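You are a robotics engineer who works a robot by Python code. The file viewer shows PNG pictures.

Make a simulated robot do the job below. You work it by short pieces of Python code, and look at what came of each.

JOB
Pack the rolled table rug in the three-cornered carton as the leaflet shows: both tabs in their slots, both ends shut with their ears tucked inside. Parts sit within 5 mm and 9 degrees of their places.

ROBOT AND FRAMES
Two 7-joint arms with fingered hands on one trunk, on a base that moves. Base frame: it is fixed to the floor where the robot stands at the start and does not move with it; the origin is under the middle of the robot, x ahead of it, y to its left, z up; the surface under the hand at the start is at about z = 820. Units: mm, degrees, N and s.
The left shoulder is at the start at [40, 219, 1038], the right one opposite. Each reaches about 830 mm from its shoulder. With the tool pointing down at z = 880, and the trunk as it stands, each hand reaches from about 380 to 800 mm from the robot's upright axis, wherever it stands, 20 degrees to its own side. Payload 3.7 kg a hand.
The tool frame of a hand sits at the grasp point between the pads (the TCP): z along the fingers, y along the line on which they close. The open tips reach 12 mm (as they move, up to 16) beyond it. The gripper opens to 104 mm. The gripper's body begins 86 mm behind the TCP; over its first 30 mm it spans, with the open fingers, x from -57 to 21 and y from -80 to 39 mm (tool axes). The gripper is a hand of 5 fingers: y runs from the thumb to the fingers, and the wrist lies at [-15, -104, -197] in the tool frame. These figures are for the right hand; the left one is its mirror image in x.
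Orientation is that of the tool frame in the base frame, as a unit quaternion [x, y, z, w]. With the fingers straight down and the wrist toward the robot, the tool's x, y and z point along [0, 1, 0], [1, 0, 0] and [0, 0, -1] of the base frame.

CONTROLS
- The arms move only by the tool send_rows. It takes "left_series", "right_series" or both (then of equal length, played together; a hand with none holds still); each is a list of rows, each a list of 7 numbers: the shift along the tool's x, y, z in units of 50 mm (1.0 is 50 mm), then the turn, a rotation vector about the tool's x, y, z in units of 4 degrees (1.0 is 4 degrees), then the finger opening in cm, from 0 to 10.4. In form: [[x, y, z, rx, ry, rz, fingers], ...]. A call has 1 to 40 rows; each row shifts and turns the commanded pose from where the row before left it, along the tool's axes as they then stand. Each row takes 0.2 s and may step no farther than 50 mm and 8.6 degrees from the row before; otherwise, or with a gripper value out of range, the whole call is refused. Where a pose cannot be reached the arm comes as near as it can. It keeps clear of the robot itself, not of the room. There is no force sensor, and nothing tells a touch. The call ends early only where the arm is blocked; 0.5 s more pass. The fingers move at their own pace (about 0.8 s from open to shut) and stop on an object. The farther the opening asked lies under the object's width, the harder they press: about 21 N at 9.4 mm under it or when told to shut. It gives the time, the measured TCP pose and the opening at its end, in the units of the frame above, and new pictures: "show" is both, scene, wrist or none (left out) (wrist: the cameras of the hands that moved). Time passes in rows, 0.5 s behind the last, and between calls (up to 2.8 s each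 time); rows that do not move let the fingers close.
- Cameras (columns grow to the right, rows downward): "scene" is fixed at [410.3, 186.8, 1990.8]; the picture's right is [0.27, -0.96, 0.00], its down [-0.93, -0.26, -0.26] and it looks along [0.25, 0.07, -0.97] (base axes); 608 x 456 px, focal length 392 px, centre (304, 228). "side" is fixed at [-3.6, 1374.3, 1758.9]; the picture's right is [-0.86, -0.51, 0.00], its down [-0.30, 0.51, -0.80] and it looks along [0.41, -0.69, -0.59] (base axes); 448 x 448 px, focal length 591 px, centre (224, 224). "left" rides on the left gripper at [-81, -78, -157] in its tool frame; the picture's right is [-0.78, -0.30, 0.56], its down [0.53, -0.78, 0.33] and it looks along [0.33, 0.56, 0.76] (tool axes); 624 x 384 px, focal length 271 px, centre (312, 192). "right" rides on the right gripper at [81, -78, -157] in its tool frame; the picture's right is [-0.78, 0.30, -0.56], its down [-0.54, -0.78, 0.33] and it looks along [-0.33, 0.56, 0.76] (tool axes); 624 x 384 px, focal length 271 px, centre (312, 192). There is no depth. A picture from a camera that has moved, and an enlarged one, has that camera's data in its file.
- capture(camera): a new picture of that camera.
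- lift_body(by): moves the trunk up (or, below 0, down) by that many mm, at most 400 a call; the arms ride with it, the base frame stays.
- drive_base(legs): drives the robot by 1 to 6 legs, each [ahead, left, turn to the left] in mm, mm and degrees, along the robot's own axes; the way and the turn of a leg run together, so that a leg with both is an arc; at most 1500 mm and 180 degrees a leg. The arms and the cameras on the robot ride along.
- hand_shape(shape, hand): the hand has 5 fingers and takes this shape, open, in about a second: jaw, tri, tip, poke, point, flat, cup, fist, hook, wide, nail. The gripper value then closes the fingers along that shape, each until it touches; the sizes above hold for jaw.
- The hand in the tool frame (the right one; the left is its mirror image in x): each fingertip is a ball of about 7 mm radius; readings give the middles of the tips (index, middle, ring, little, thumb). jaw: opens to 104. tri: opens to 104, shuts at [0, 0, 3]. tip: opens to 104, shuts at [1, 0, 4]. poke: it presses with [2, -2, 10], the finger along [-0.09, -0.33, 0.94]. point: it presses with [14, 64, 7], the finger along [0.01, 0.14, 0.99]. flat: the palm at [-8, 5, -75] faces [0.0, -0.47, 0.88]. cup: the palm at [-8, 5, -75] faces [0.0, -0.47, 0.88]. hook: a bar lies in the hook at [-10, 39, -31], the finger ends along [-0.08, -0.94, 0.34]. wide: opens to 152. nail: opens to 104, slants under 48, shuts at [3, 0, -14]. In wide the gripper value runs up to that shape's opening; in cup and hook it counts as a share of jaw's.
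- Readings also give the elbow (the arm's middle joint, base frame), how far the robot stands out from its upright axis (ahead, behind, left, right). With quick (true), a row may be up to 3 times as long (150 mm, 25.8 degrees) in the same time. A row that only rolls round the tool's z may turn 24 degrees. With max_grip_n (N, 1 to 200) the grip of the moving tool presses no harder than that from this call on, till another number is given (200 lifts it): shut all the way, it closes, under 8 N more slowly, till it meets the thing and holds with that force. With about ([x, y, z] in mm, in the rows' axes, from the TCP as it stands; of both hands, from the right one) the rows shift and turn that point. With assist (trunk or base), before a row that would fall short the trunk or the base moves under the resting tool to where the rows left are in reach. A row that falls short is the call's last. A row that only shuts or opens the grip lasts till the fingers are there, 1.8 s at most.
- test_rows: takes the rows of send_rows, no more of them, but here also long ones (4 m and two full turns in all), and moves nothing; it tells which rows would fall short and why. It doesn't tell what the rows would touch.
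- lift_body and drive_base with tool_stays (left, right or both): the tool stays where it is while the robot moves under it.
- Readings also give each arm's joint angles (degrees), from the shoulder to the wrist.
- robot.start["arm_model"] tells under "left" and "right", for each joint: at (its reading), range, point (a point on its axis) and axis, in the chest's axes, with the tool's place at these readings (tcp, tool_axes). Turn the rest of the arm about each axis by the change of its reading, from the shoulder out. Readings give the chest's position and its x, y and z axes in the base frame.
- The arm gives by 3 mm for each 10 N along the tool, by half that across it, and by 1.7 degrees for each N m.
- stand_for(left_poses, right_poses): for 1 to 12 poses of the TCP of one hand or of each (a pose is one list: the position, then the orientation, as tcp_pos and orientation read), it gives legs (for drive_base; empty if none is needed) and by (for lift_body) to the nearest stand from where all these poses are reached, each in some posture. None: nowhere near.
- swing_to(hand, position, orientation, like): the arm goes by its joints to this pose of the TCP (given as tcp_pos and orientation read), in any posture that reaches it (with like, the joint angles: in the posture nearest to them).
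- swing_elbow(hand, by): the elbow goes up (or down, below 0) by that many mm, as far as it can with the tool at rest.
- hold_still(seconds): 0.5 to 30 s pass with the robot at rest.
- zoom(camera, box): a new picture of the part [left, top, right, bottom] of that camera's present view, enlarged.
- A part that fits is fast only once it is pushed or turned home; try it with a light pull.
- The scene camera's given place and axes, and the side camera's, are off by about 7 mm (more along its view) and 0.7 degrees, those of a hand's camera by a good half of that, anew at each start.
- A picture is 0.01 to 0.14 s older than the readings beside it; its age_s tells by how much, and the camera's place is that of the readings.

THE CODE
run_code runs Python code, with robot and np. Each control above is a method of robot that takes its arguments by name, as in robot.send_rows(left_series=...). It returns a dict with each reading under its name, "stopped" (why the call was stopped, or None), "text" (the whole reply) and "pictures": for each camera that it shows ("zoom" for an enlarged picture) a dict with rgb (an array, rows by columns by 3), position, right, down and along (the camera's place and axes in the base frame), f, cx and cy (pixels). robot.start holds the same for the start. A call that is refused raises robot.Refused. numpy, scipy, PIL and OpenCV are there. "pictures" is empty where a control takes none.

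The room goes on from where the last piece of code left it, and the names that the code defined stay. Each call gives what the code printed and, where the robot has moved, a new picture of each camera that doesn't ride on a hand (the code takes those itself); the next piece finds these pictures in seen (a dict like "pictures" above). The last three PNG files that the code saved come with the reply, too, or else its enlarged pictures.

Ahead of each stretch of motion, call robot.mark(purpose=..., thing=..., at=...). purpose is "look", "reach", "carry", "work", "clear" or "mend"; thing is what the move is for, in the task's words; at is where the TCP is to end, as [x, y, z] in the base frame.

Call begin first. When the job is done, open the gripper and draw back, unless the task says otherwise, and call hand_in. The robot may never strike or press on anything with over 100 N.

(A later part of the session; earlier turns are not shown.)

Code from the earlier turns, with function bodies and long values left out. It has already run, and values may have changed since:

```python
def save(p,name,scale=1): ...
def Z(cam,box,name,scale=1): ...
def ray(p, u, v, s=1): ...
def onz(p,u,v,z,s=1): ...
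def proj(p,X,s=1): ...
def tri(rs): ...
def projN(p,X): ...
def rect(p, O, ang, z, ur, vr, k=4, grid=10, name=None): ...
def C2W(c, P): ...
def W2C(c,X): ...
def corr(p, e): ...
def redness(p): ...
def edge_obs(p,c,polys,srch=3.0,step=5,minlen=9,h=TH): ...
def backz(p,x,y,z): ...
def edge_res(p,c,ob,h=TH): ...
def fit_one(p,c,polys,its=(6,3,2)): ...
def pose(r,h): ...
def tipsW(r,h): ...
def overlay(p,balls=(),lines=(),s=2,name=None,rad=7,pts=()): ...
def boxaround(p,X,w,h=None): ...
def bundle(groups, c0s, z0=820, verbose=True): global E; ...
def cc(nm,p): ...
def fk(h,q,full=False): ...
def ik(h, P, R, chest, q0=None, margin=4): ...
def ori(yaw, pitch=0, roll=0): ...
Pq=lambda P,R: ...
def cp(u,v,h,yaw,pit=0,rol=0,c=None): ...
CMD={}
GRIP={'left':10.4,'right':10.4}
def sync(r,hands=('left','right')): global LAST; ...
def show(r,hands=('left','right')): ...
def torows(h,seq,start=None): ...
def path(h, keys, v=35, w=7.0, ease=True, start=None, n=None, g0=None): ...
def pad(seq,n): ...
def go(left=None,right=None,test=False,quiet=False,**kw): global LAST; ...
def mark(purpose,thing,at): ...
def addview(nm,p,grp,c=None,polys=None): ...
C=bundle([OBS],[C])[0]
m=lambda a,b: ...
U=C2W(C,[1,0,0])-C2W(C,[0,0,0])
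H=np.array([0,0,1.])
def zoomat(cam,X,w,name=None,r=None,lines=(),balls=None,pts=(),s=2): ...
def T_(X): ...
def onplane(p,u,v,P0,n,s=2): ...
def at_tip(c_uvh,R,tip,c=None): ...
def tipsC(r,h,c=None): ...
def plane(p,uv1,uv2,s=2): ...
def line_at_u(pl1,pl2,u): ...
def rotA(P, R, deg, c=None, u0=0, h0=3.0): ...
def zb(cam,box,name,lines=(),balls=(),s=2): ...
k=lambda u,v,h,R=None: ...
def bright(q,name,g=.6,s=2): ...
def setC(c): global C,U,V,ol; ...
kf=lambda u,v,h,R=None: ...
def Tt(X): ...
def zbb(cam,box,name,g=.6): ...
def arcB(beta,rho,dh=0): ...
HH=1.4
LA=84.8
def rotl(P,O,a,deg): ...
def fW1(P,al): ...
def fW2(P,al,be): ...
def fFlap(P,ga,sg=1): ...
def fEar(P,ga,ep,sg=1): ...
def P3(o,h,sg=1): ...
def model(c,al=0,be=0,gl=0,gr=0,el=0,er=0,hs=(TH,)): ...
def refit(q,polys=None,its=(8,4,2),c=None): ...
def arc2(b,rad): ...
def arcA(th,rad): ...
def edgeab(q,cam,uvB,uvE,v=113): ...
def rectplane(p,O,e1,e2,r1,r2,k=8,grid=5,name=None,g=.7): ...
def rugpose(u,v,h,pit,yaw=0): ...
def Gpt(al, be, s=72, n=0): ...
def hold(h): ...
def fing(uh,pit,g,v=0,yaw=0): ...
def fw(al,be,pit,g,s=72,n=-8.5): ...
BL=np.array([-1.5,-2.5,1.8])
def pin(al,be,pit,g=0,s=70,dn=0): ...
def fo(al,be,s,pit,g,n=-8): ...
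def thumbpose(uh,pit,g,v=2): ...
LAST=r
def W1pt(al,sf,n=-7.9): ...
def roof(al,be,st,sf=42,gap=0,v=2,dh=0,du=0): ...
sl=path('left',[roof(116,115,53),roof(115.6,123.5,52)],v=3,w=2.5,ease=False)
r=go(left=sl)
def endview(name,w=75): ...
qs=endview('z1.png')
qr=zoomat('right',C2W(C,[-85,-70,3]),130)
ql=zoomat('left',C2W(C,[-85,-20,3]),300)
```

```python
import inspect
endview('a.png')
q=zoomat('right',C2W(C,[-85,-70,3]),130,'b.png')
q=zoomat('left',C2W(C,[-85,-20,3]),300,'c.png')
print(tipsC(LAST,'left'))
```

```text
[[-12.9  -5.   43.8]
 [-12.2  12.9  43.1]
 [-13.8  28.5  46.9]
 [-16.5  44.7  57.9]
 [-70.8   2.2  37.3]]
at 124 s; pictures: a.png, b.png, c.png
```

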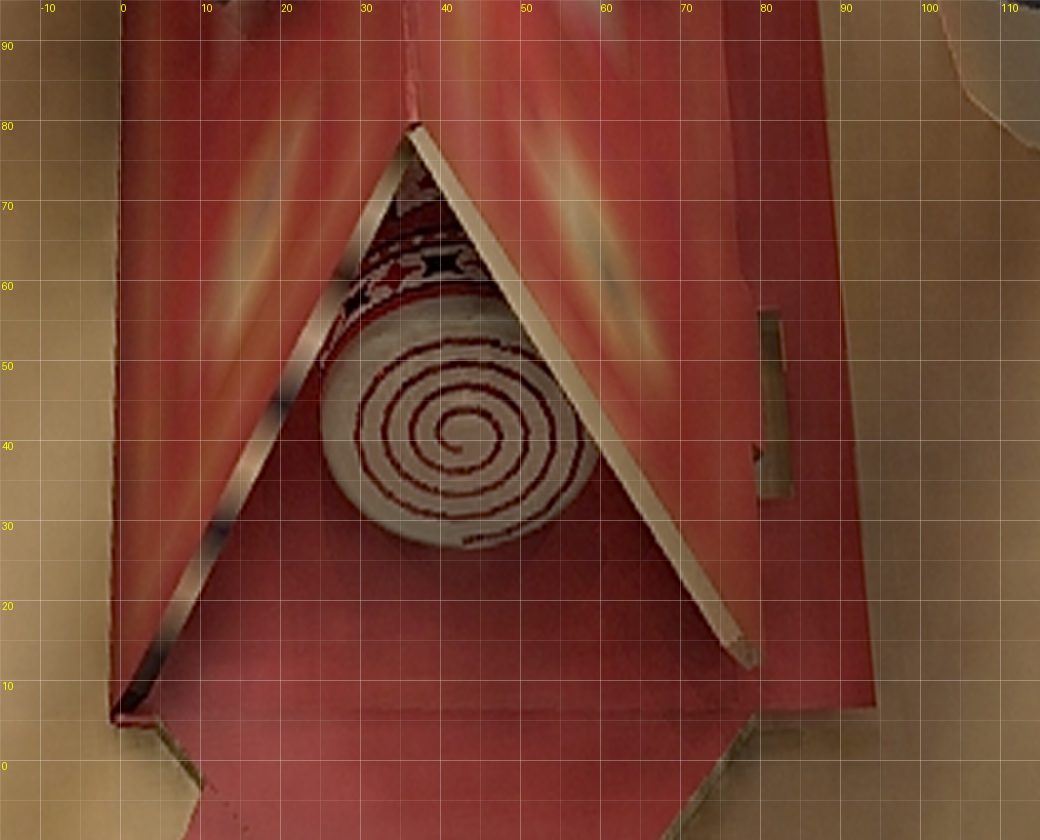

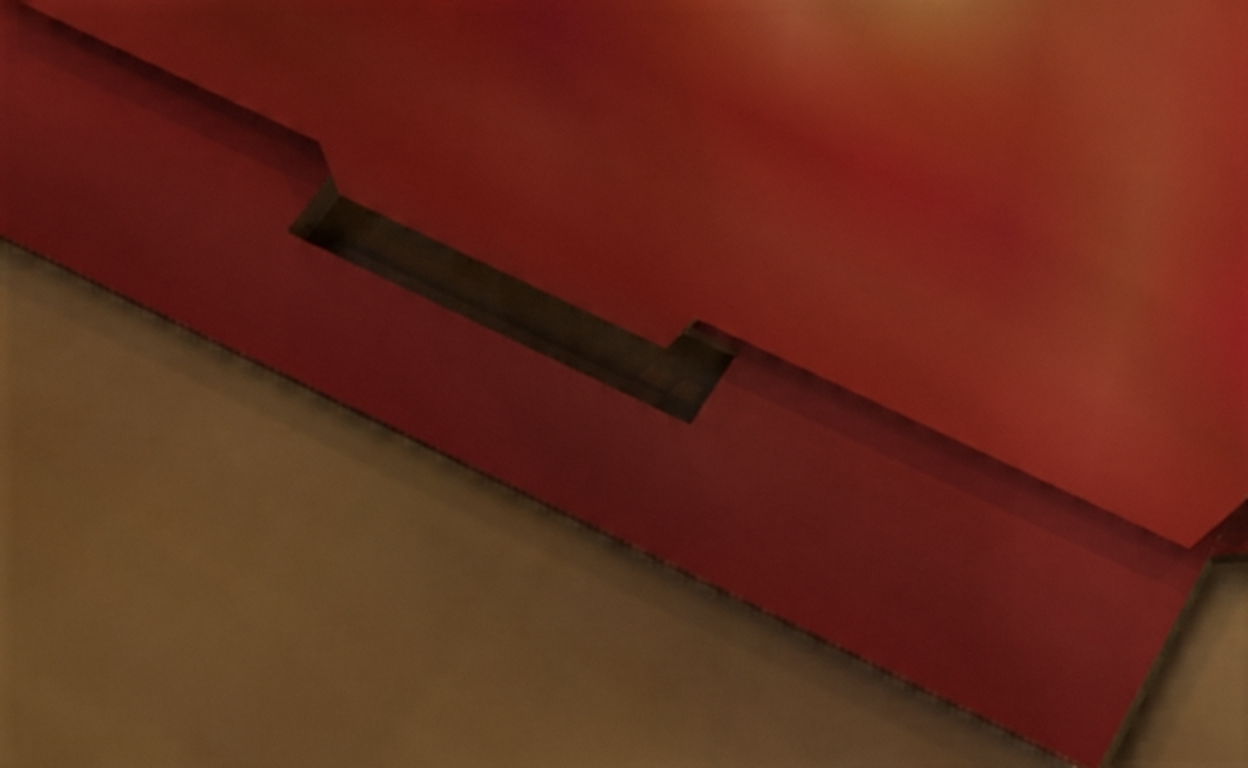

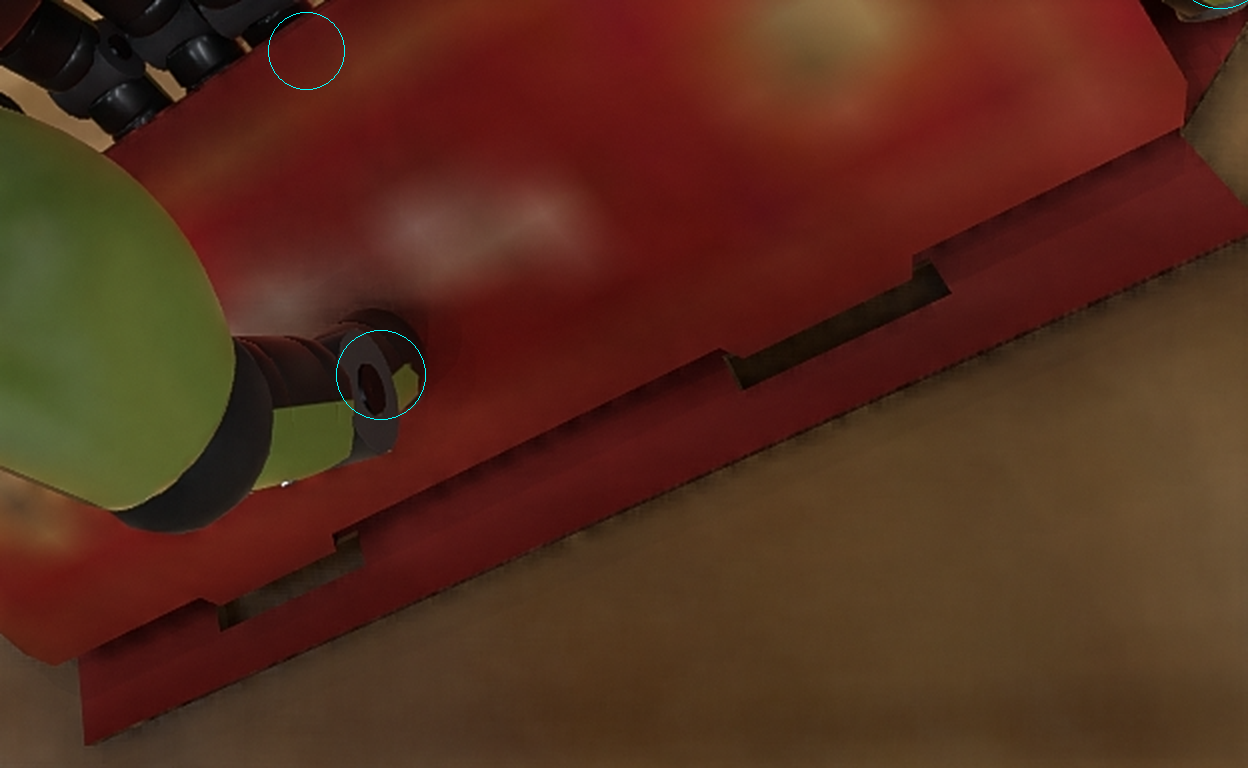

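```python
print(LA,HH)
for al,be in [(115.5,123.5),(117,122.5),(118,121.5),(119,120.7),(120,120),(121,119.5),(121.5,120)]:
    P,R,g=roof(al,be,52)
    print(al,be,'tip out/mid/in',Gpt(al,be,86.2,-1.4).round(1),Gpt(al,be,86.2,0).round(1),Gpt(al,be,86.2,1.4).round(1),'shoulder in',Gpt(al,be,82.5,1.4).round(1),'tcp',W2C(C,P).round(1),round(g,2))
```

```text
84.8 1.4
115.5 123.5 tip out/mid/in [-82.1   4.8] [-80.9   4.1] [-79.7   3.3] shoulder in [-77.8   6.5] tcp [-39.4   4.5  42.1] 4.47
117 122.5 tip out/mid/in [-83.5   3.4] [-82.2   2.7] [-81.   2.] shoulder in [-79.2   5.2] tcp [-40.8   4.5  41.3] 4.54
118 121.5 tip out/mid/in [-84.8   2.7] [-83.6   2. ] [-82.4   1.3] shoulder in [-80.5   4.5] tcp [-41.9   4.5  40.9] 4.6
119 120.7 tip out/mid/in [-85.8   1.8] [-84.6   1.1] [-83.4   0.4] shoulder in [-81.5   3.6] tcp [-42.8   4.5  40.3] 4.65
120 120 tip out/mid/in [-86.7   0.9] [-85.5   0.2] [-84.3  -0.5] shoulder in [-82.4   2.7] tcp [-43.8   4.5  39.8] 4.69
121 119.5 tip out/mid/in [-87.3  -0.2] [-86.1  -0.9] [-84.9  -1.6] shoulder in [-83.1   1.6] tcp [-44.6   4.5  39.1] 4.72
121.5 120 tip out/mid/in [-86.7  -1.4] [-85.4  -2.1] [-84.2  -2.7] shoulder in [-82.4   0.5] tcp [-44.8   4.5  38.6] 4.69
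at 124 s; pictures: none, as the robot has not moved
```

```python
k=[roof(117.5,122,52),roof(119,121,52),roof(120.3,120.3,52,dh=-0.5)]
mark('work','tabs into slots',k[-1][0])
r=go(left=path('left',k,v=2,ease=False),max_grip_n=15)
endview('a.png')
q=zoomat('right',C2W(C,[-85,-70,3]),130,'b.png')
q=zoomat('left',C2W(C,[-85,-20,3]),300,'c.png')
print(tipsC(LAST,'left'))
```

```text
t 125.4 stopped None
left C [-46.6   2.3  42. ] err [-1.7 -3.1  3.1] [ 0.1  0.2 -0. ] w 46.7 q [  75.    8. -102.  110.   26.  -96.  105.] elb z 1083.0
[[-15.2  -3.6  42.6]
 [-15.9  13.4  43.4]
 [-16.3  29.7  46.3]
 [-20.6  45.6  58.6]
 [-77.5   2.3  33.7]]
at 125 s; pictures: scene, side, a.png, b.png, c.png
```

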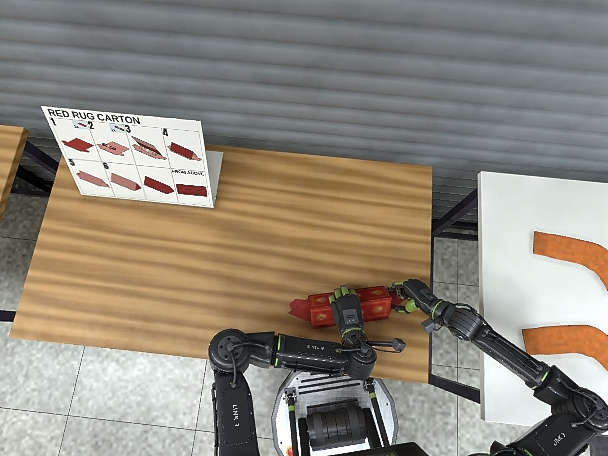

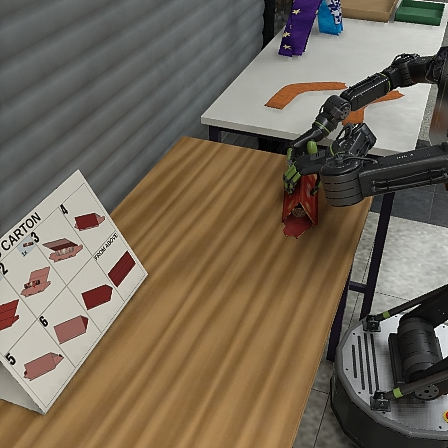

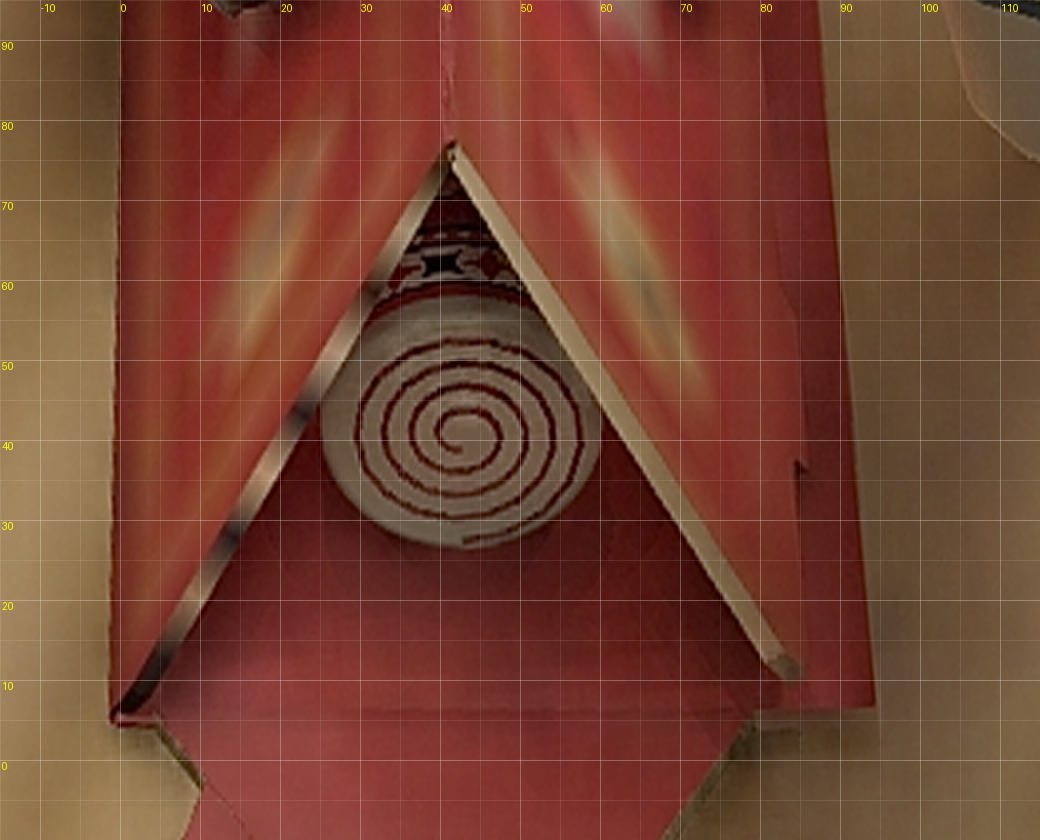

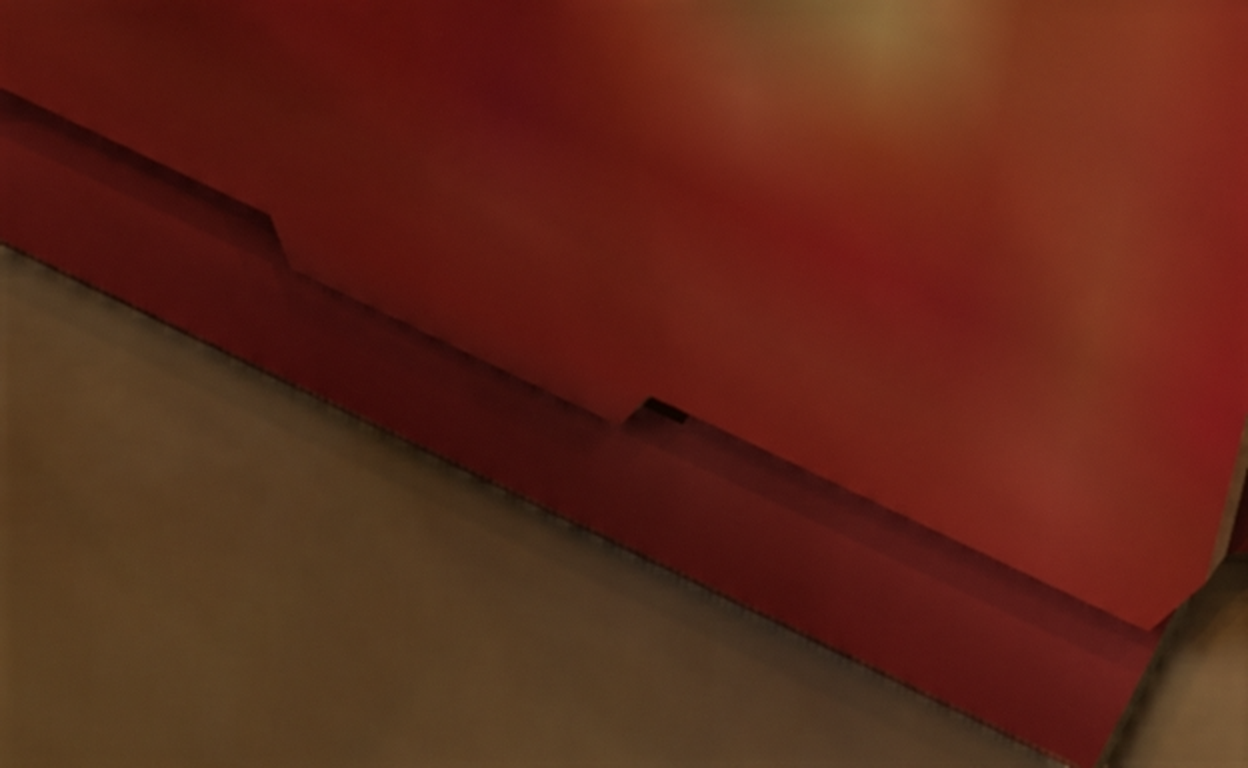

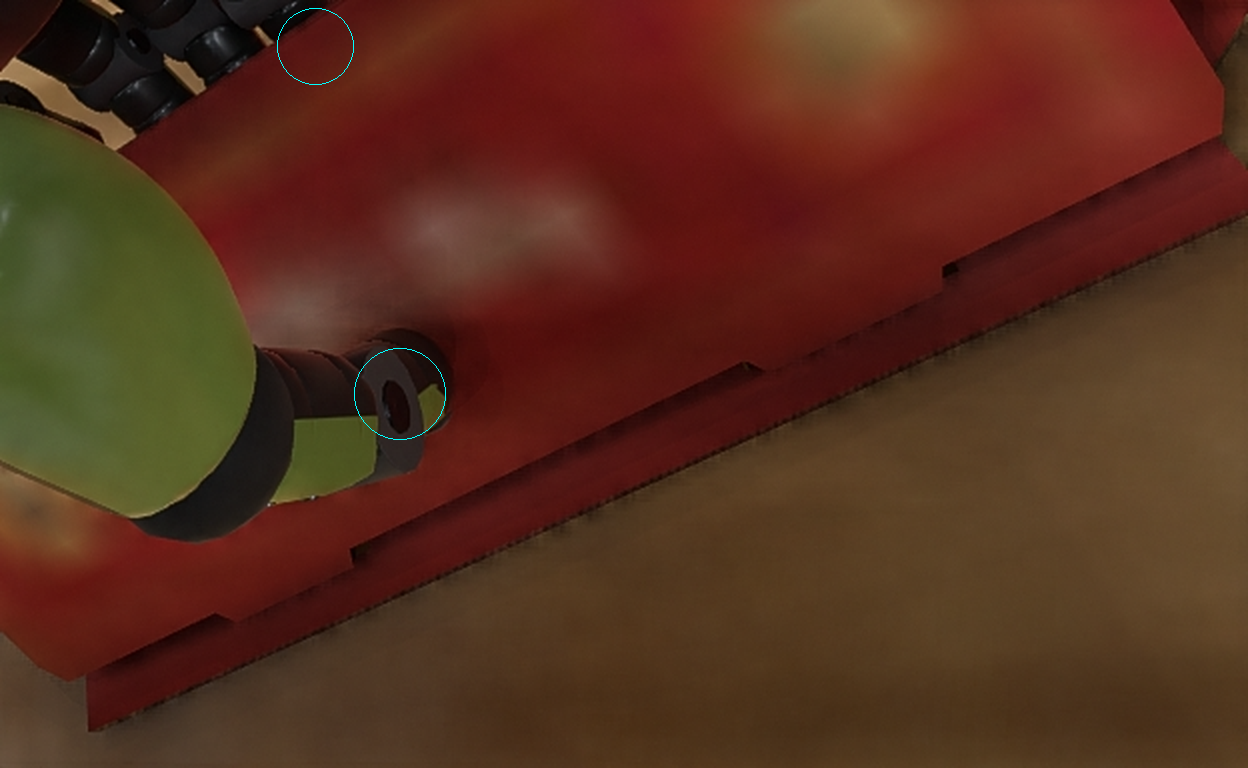

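```python
qr=cc('right',zoomat('right',C2W(C,[-85,-70,3]),130)); ql=cc('left',q)
print(W2C(C,qr['position']),W2C(C,ql['position']))
for nm,p,pts in [('r',qr,[(293,270),(622,427),(270,213),(650,397),(1150,632),(290,232),(692,422),(1100,767)]),('l',ql,[(943,290),(770,370),(353,567),(237,622),(88,730)])]:
    for px in pts:
        print(nm,px,[W2C(C,onz(p,px[0],px[1],C[3]+h,2)).round(1) for h in (2.8,5)])
```

```text
[-115.9 -154.3  186.3] [-146.1  -83.2  183.5]
r (293, 270) [array([-87.5, -42.6,   2.8]), array([-87.9, -44. ,   5. ])]
r (622, 427) [array([-87.4, -71. ,   2.8]), array([-87.7, -72. ,   5. ])]
r (270, 213) [array([-84.7, -38.2,   2.8]), array([-85.1, -39.6,   5. ])]
r (650, 397) [array([-84.8, -71.5,   2.8]), array([-85.2, -72.5,   5. ])]
r (1150, 632) [array([ -84.5, -111.6,    2.8]), array([ -84.9, -112.1,    5. ])]
r (290, 232) [array([-85.3, -40.5,   2.8]), array([-85.7, -41.9,   5. ])]
r (692, 422) [array([-85.1, -75.2,   2.8]), array([-85.5, -76.2,   5. ])]
r (1100, 767) [array([ -93.4, -112.8,    2.8]), array([ -93.6, -113.3,    5. ])]
l (943, 290) [array([-87.4, -71.9,   2.8]), array([-88.1, -72. ,   5. ])]
l (770, 370) [array([-87.2, -44.2,   2.8]), array([-88. , -44.7,   5. ])]
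l (353, 567) [array([-87.3,  37.9,   2.8]), array([-88. ,  36.4,   5. ])]
l (237, 622) [array([-87.4,  65.6,   2.8]), array([-88.1,  63.7,   5. ])]
l (88, 730) [array([-93.6, 105.6,   2.8]), array([-94.3, 103.3,   5. ])]
at 125 s; pictures: 325_zoom.png
```

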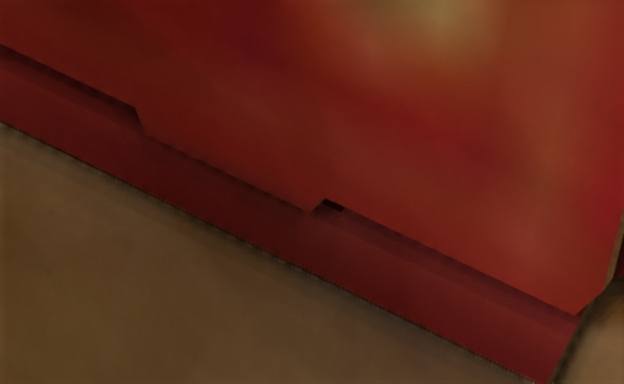

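```python
P,R=CMD['left']; g=GRIP['left']-0.33
mark('work','tabs into slots',P+0.4*U)
r=go(left=[(P+0.4*U,R,g),(P+0.4*U,R,g)],max_grip_n=15)
endview('a.png')
q=zoomat('right',C2W(C,[-85,-70,3]),130,'b.png')
q=zoomat('left',C2W(C,[-85,-20,3]),300,'c.png')
print(tipsC(LAST,'left'))
```

```text
t 126.2 stopped None
left C [-46.3   2.3  41.6] err [-1.7 -3.1  2.7] [ 0.3  0.2 -0.1] w 45.1 q [  75.    8. -102.  110.   26.  -96.  105.] elb z 1083.0
[[-16.5  -3.8  43.1]
 [-16.4  13.5  42.7]
 [-17.9  29.4  46.8]
 [-21.9  45.6  58.1]
 [-75.9   3.1  33.6]]
at 126 s; pictures: scene, side, a.png, b.png, c.png
```

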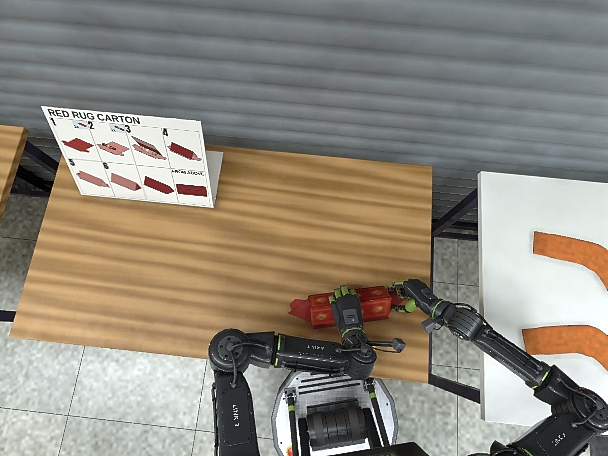

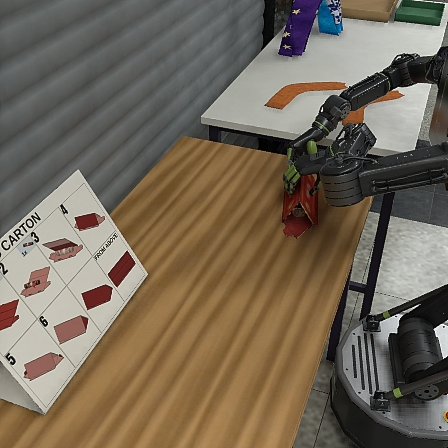

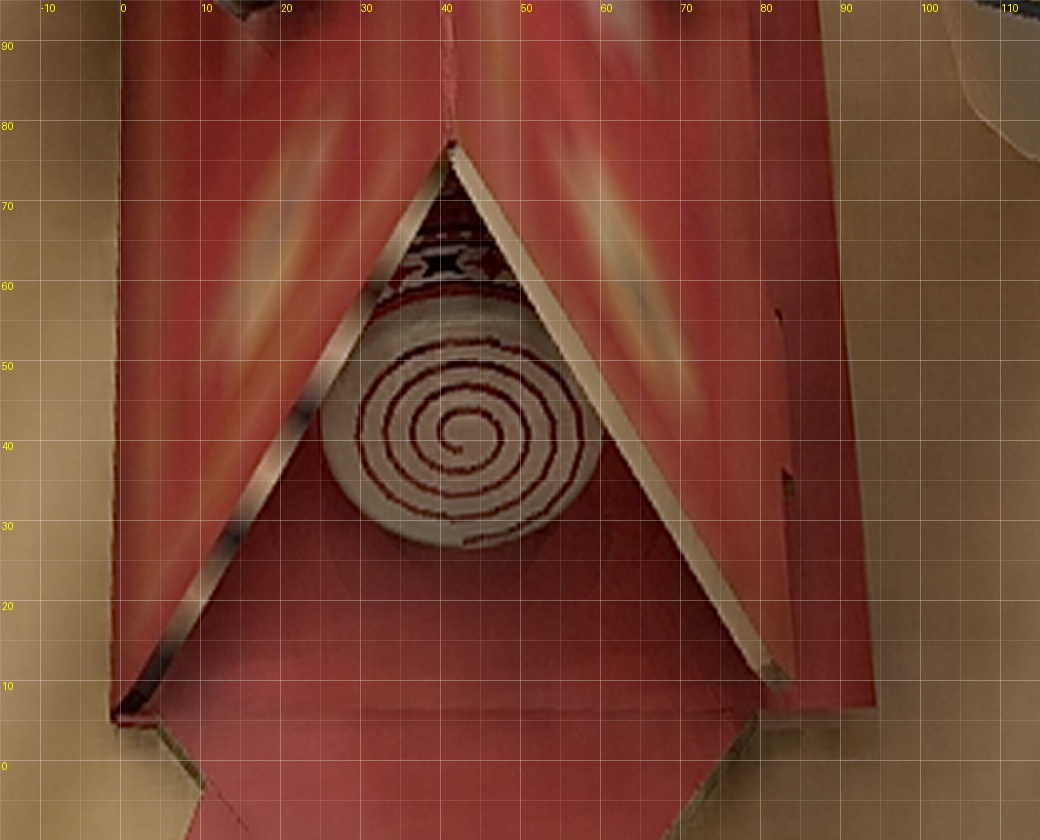

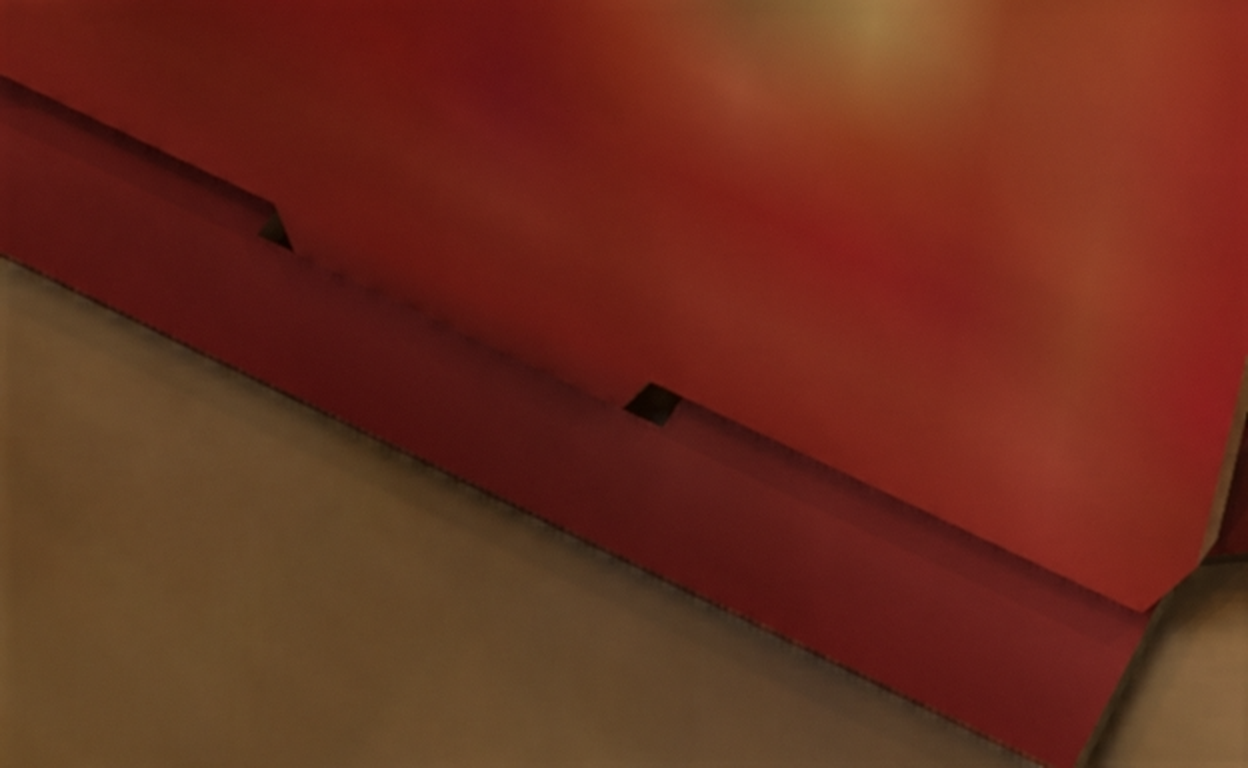

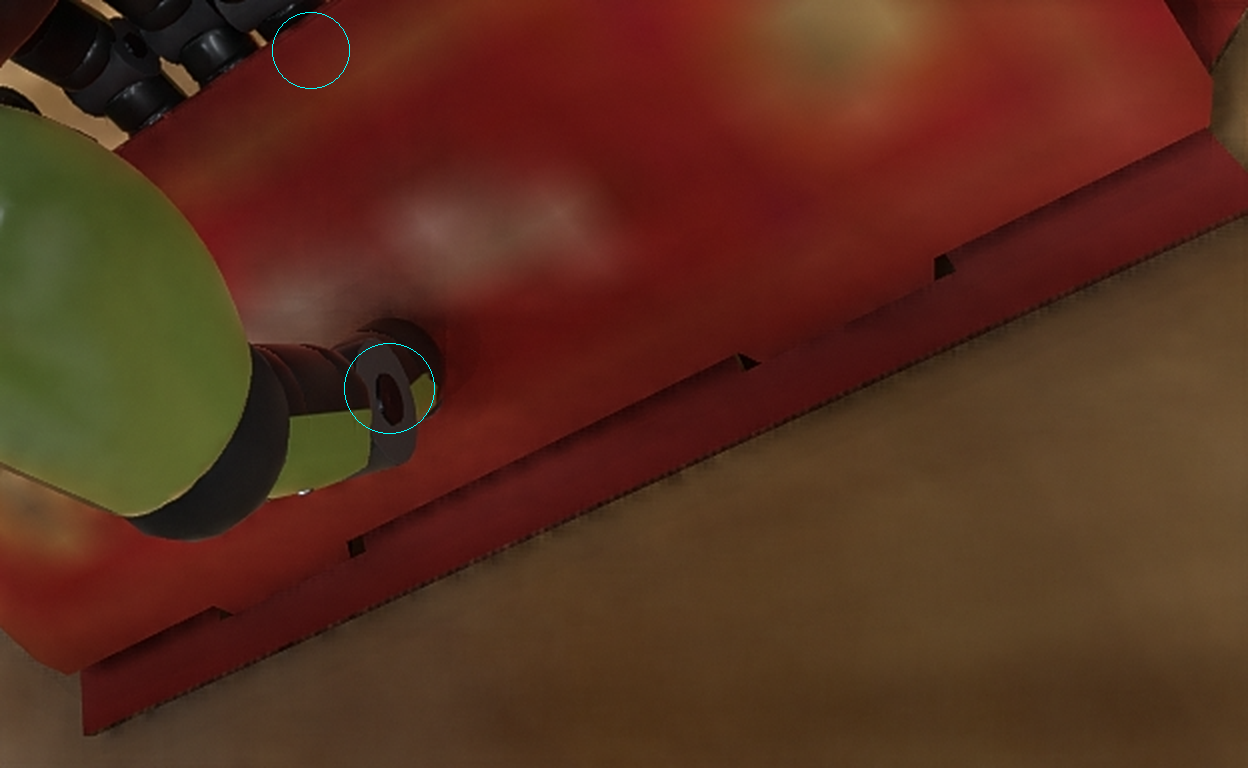

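```python
P,R=CMD['left']; g=GRIP['left']
mark('work','tabs into slots',P-2*H-0.4*U)
r=go(left=[(P-1*H-0.2*U,R,g),(P-2*H-0.4*U,R,g)],max_grip_n=15)
endview('a.png')
q=zoomat('right',C2W(C,[-85,-70,3]),130,'b.png')
q=zoomat('left',C2W(C,[-85,-20,3]),300,'c.png')
print(tipsC(LAST,'left'))
```

```text
t 126.8 stopped None
left C [-46.5   1.4  40.9] err [-1.2 -3.9  4. ] [ 0.4  0.  -0.1] w 45.1 q [  75.    7. -102.  110.   26.  -96.  105.] elb z 1082.4
[[-16.6  -4.7  42.5]
 [-16.6  12.6  42.1]
 [-18.   28.5  46.1]
 [-22.2  44.7  57.5]
 [-76.    2.2  32.8]]
at 127 s; pictures: scene, side, a.png, b.png, c.png
```

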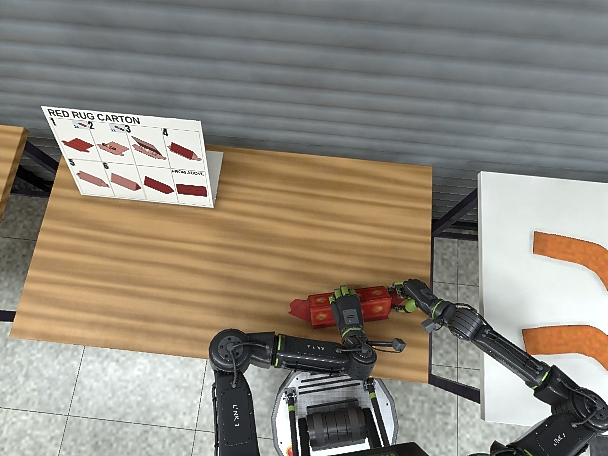

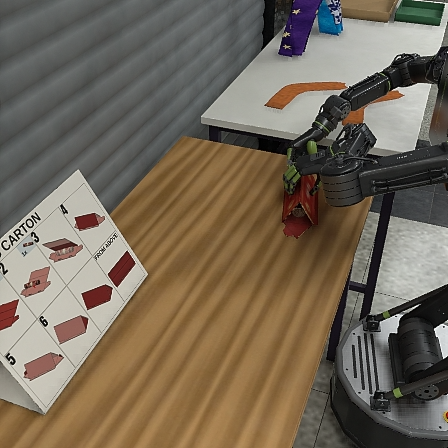

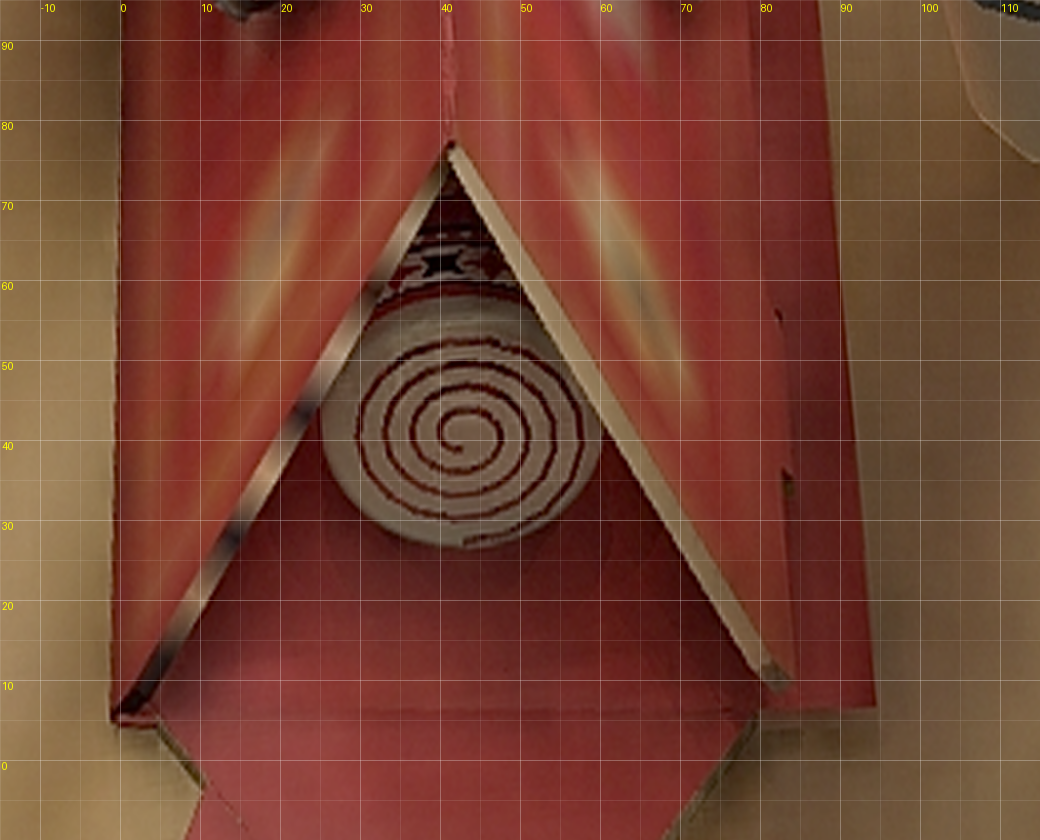

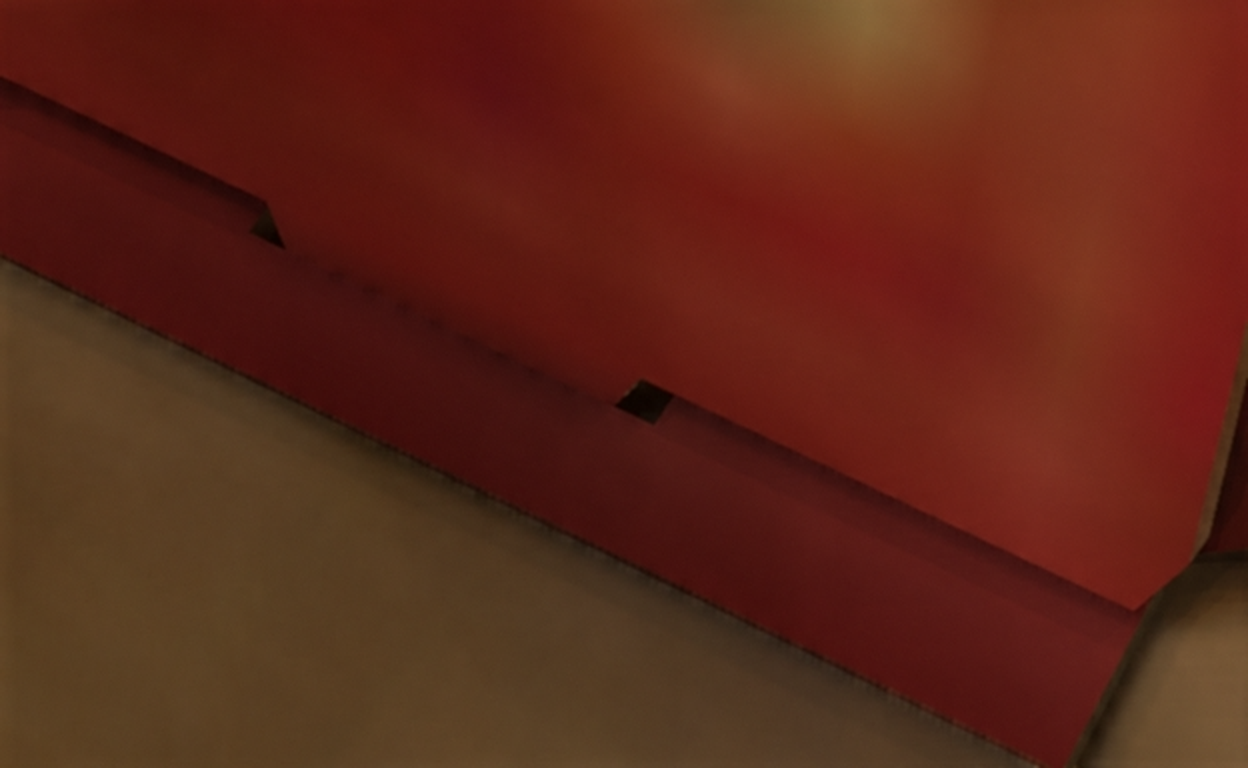

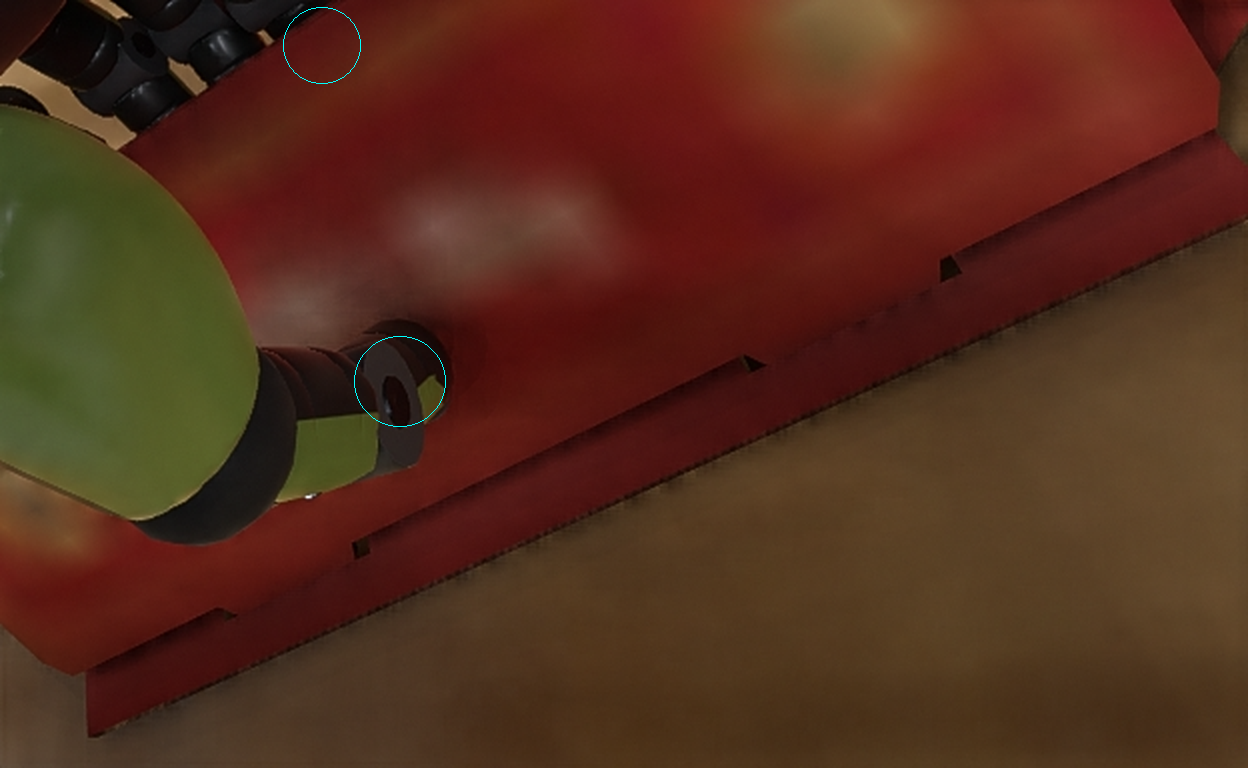

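```python
q1=zoomat('right',C2W(C,[-85,-85,3]),78); bright(q1,'a.png')
q2=zoomat('left',C2W(C,[-85,-60,3]),75); bright(q2,'b.png')
qs=zoomat('side',C2W(C,[-80,90,10]),40); rectplane(cc('side',qs),C2W(C,[0,110.4,0]),-U,H,(60,105),(-5,60),k=14,name='c.png')
```

```text
at 127 s; pictures: a.png, b.png, c.png
```

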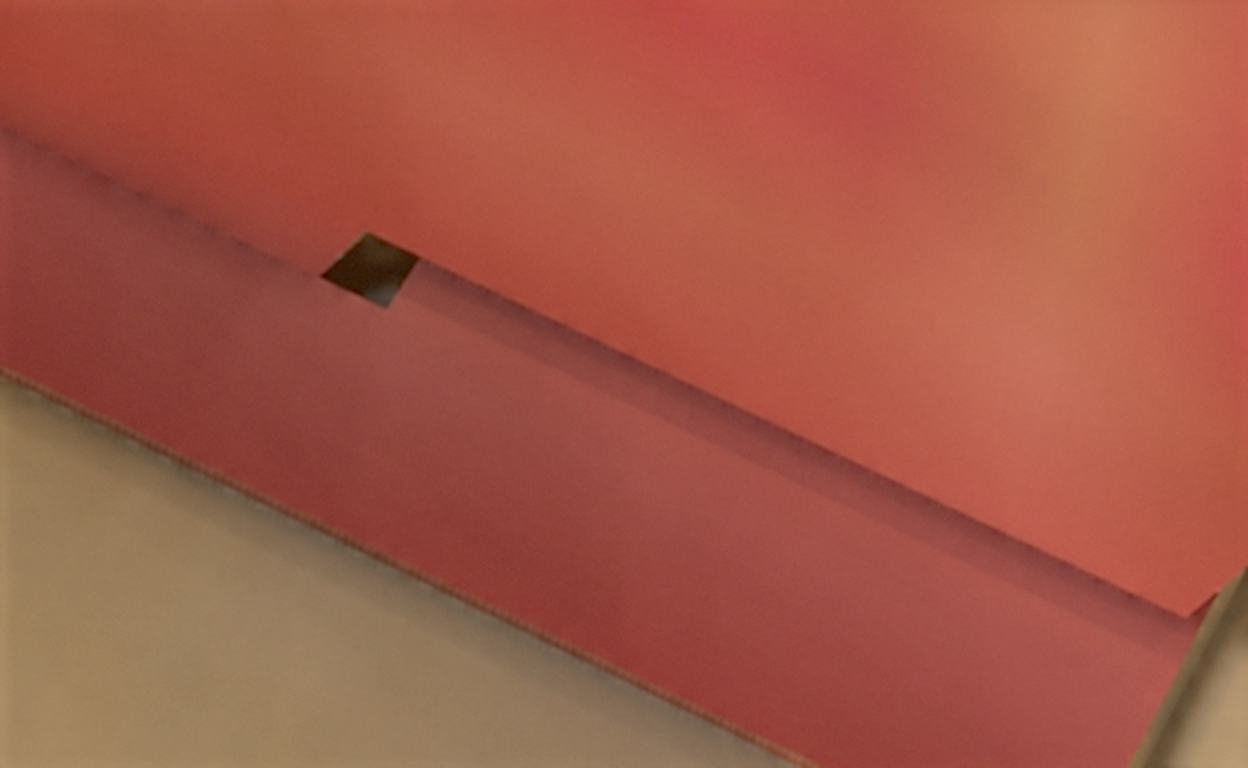

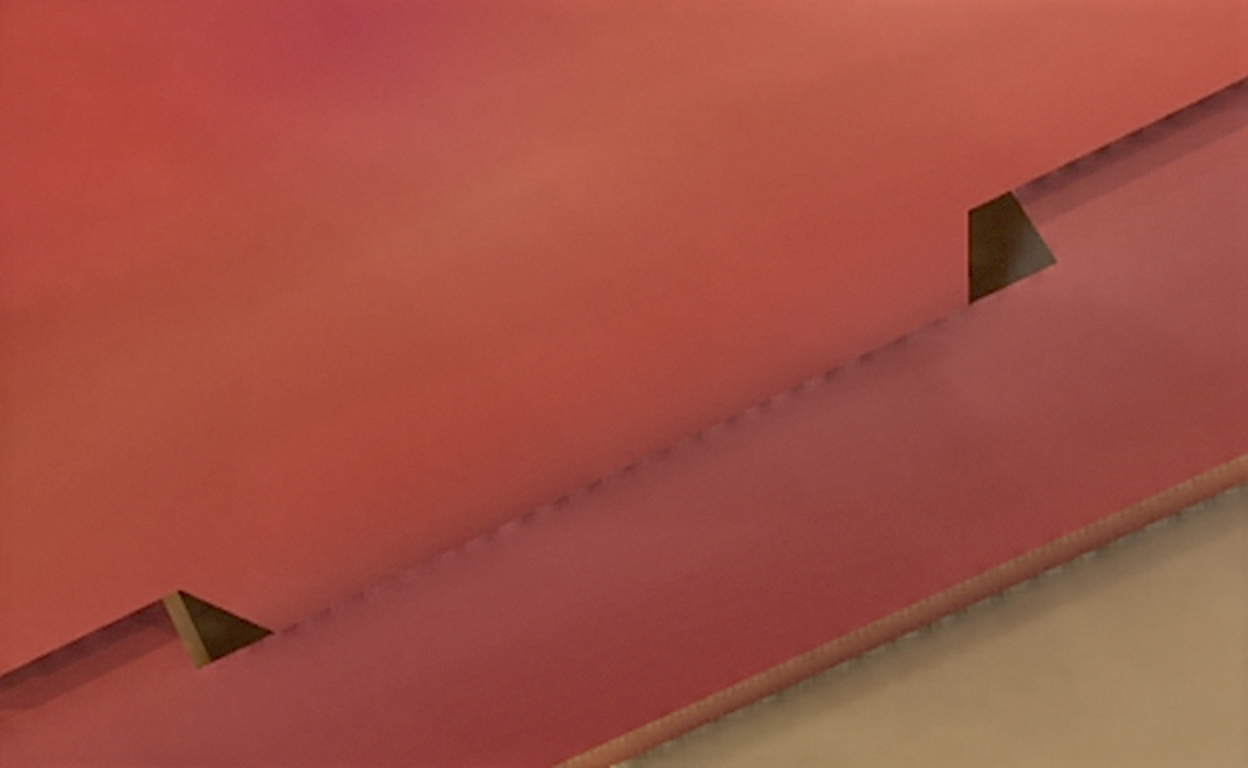

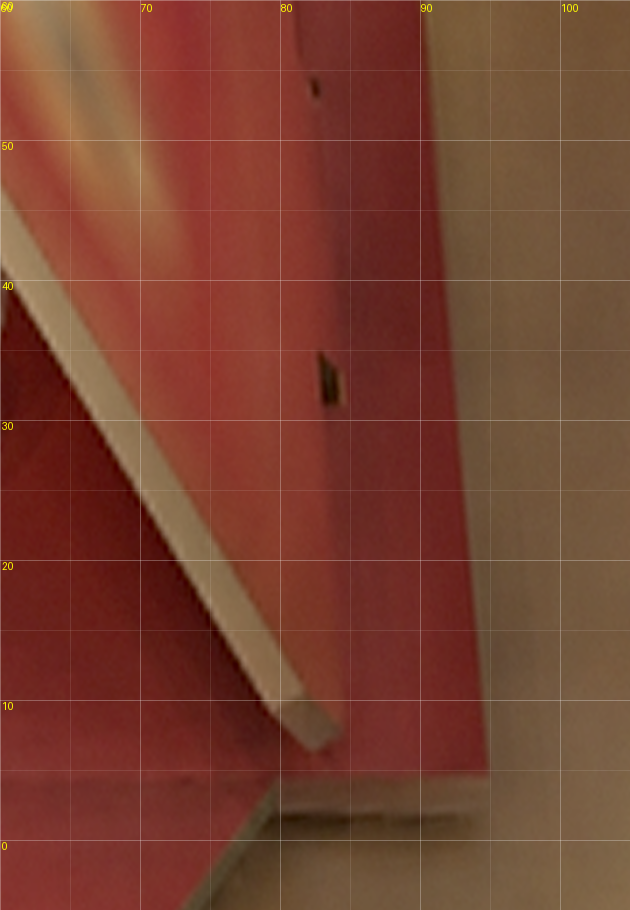

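```python
P,R=CMD['left']; g=GRIP['left']; Pseat=P.copy()
mark('work','tabs into slots',P-4*H-1.0*U)
r=go(left=[(P-2*H-0.5*U,R,g),(P-4*H-1.0*U,R,g)],max_grip_n=15)
q1=zoomat('right',C2W(C,[-85,-85,3]),78); bright(q1,'a.png')
q2=zoomat('left',C2W(C,[-85,-60,3]),75); bright(q2,'b.png')
qs=zoomat('side',C2W(C,[-80,90,10]),40); rectplane(cc('side',qs),C2W(C,[0,110.4,0]),-U,H,(60,105),(-5,60),k=14,name='c.png')
print(tipsC(LAST,'left'))
```

```text
t 127.4 stopped None
left C [-45.7   1.5  39.3] err [ 0.5 -3.1  6.4] [ 0.2 -0.3 -0.1] w 45.9 q [  74.    7. -102.  110.   25.  -96.  105.] elb z 1083.3
[[-15.8  -4.6  41. ]
 [-15.8  12.7  40.6]
 [-17.3  28.6  44.5]
 [-21.5  44.9  55.7]
 [-74.8   3.1  31. ]]
at 127 s; pictures: scene, side, a.png, b.png, c.png
```

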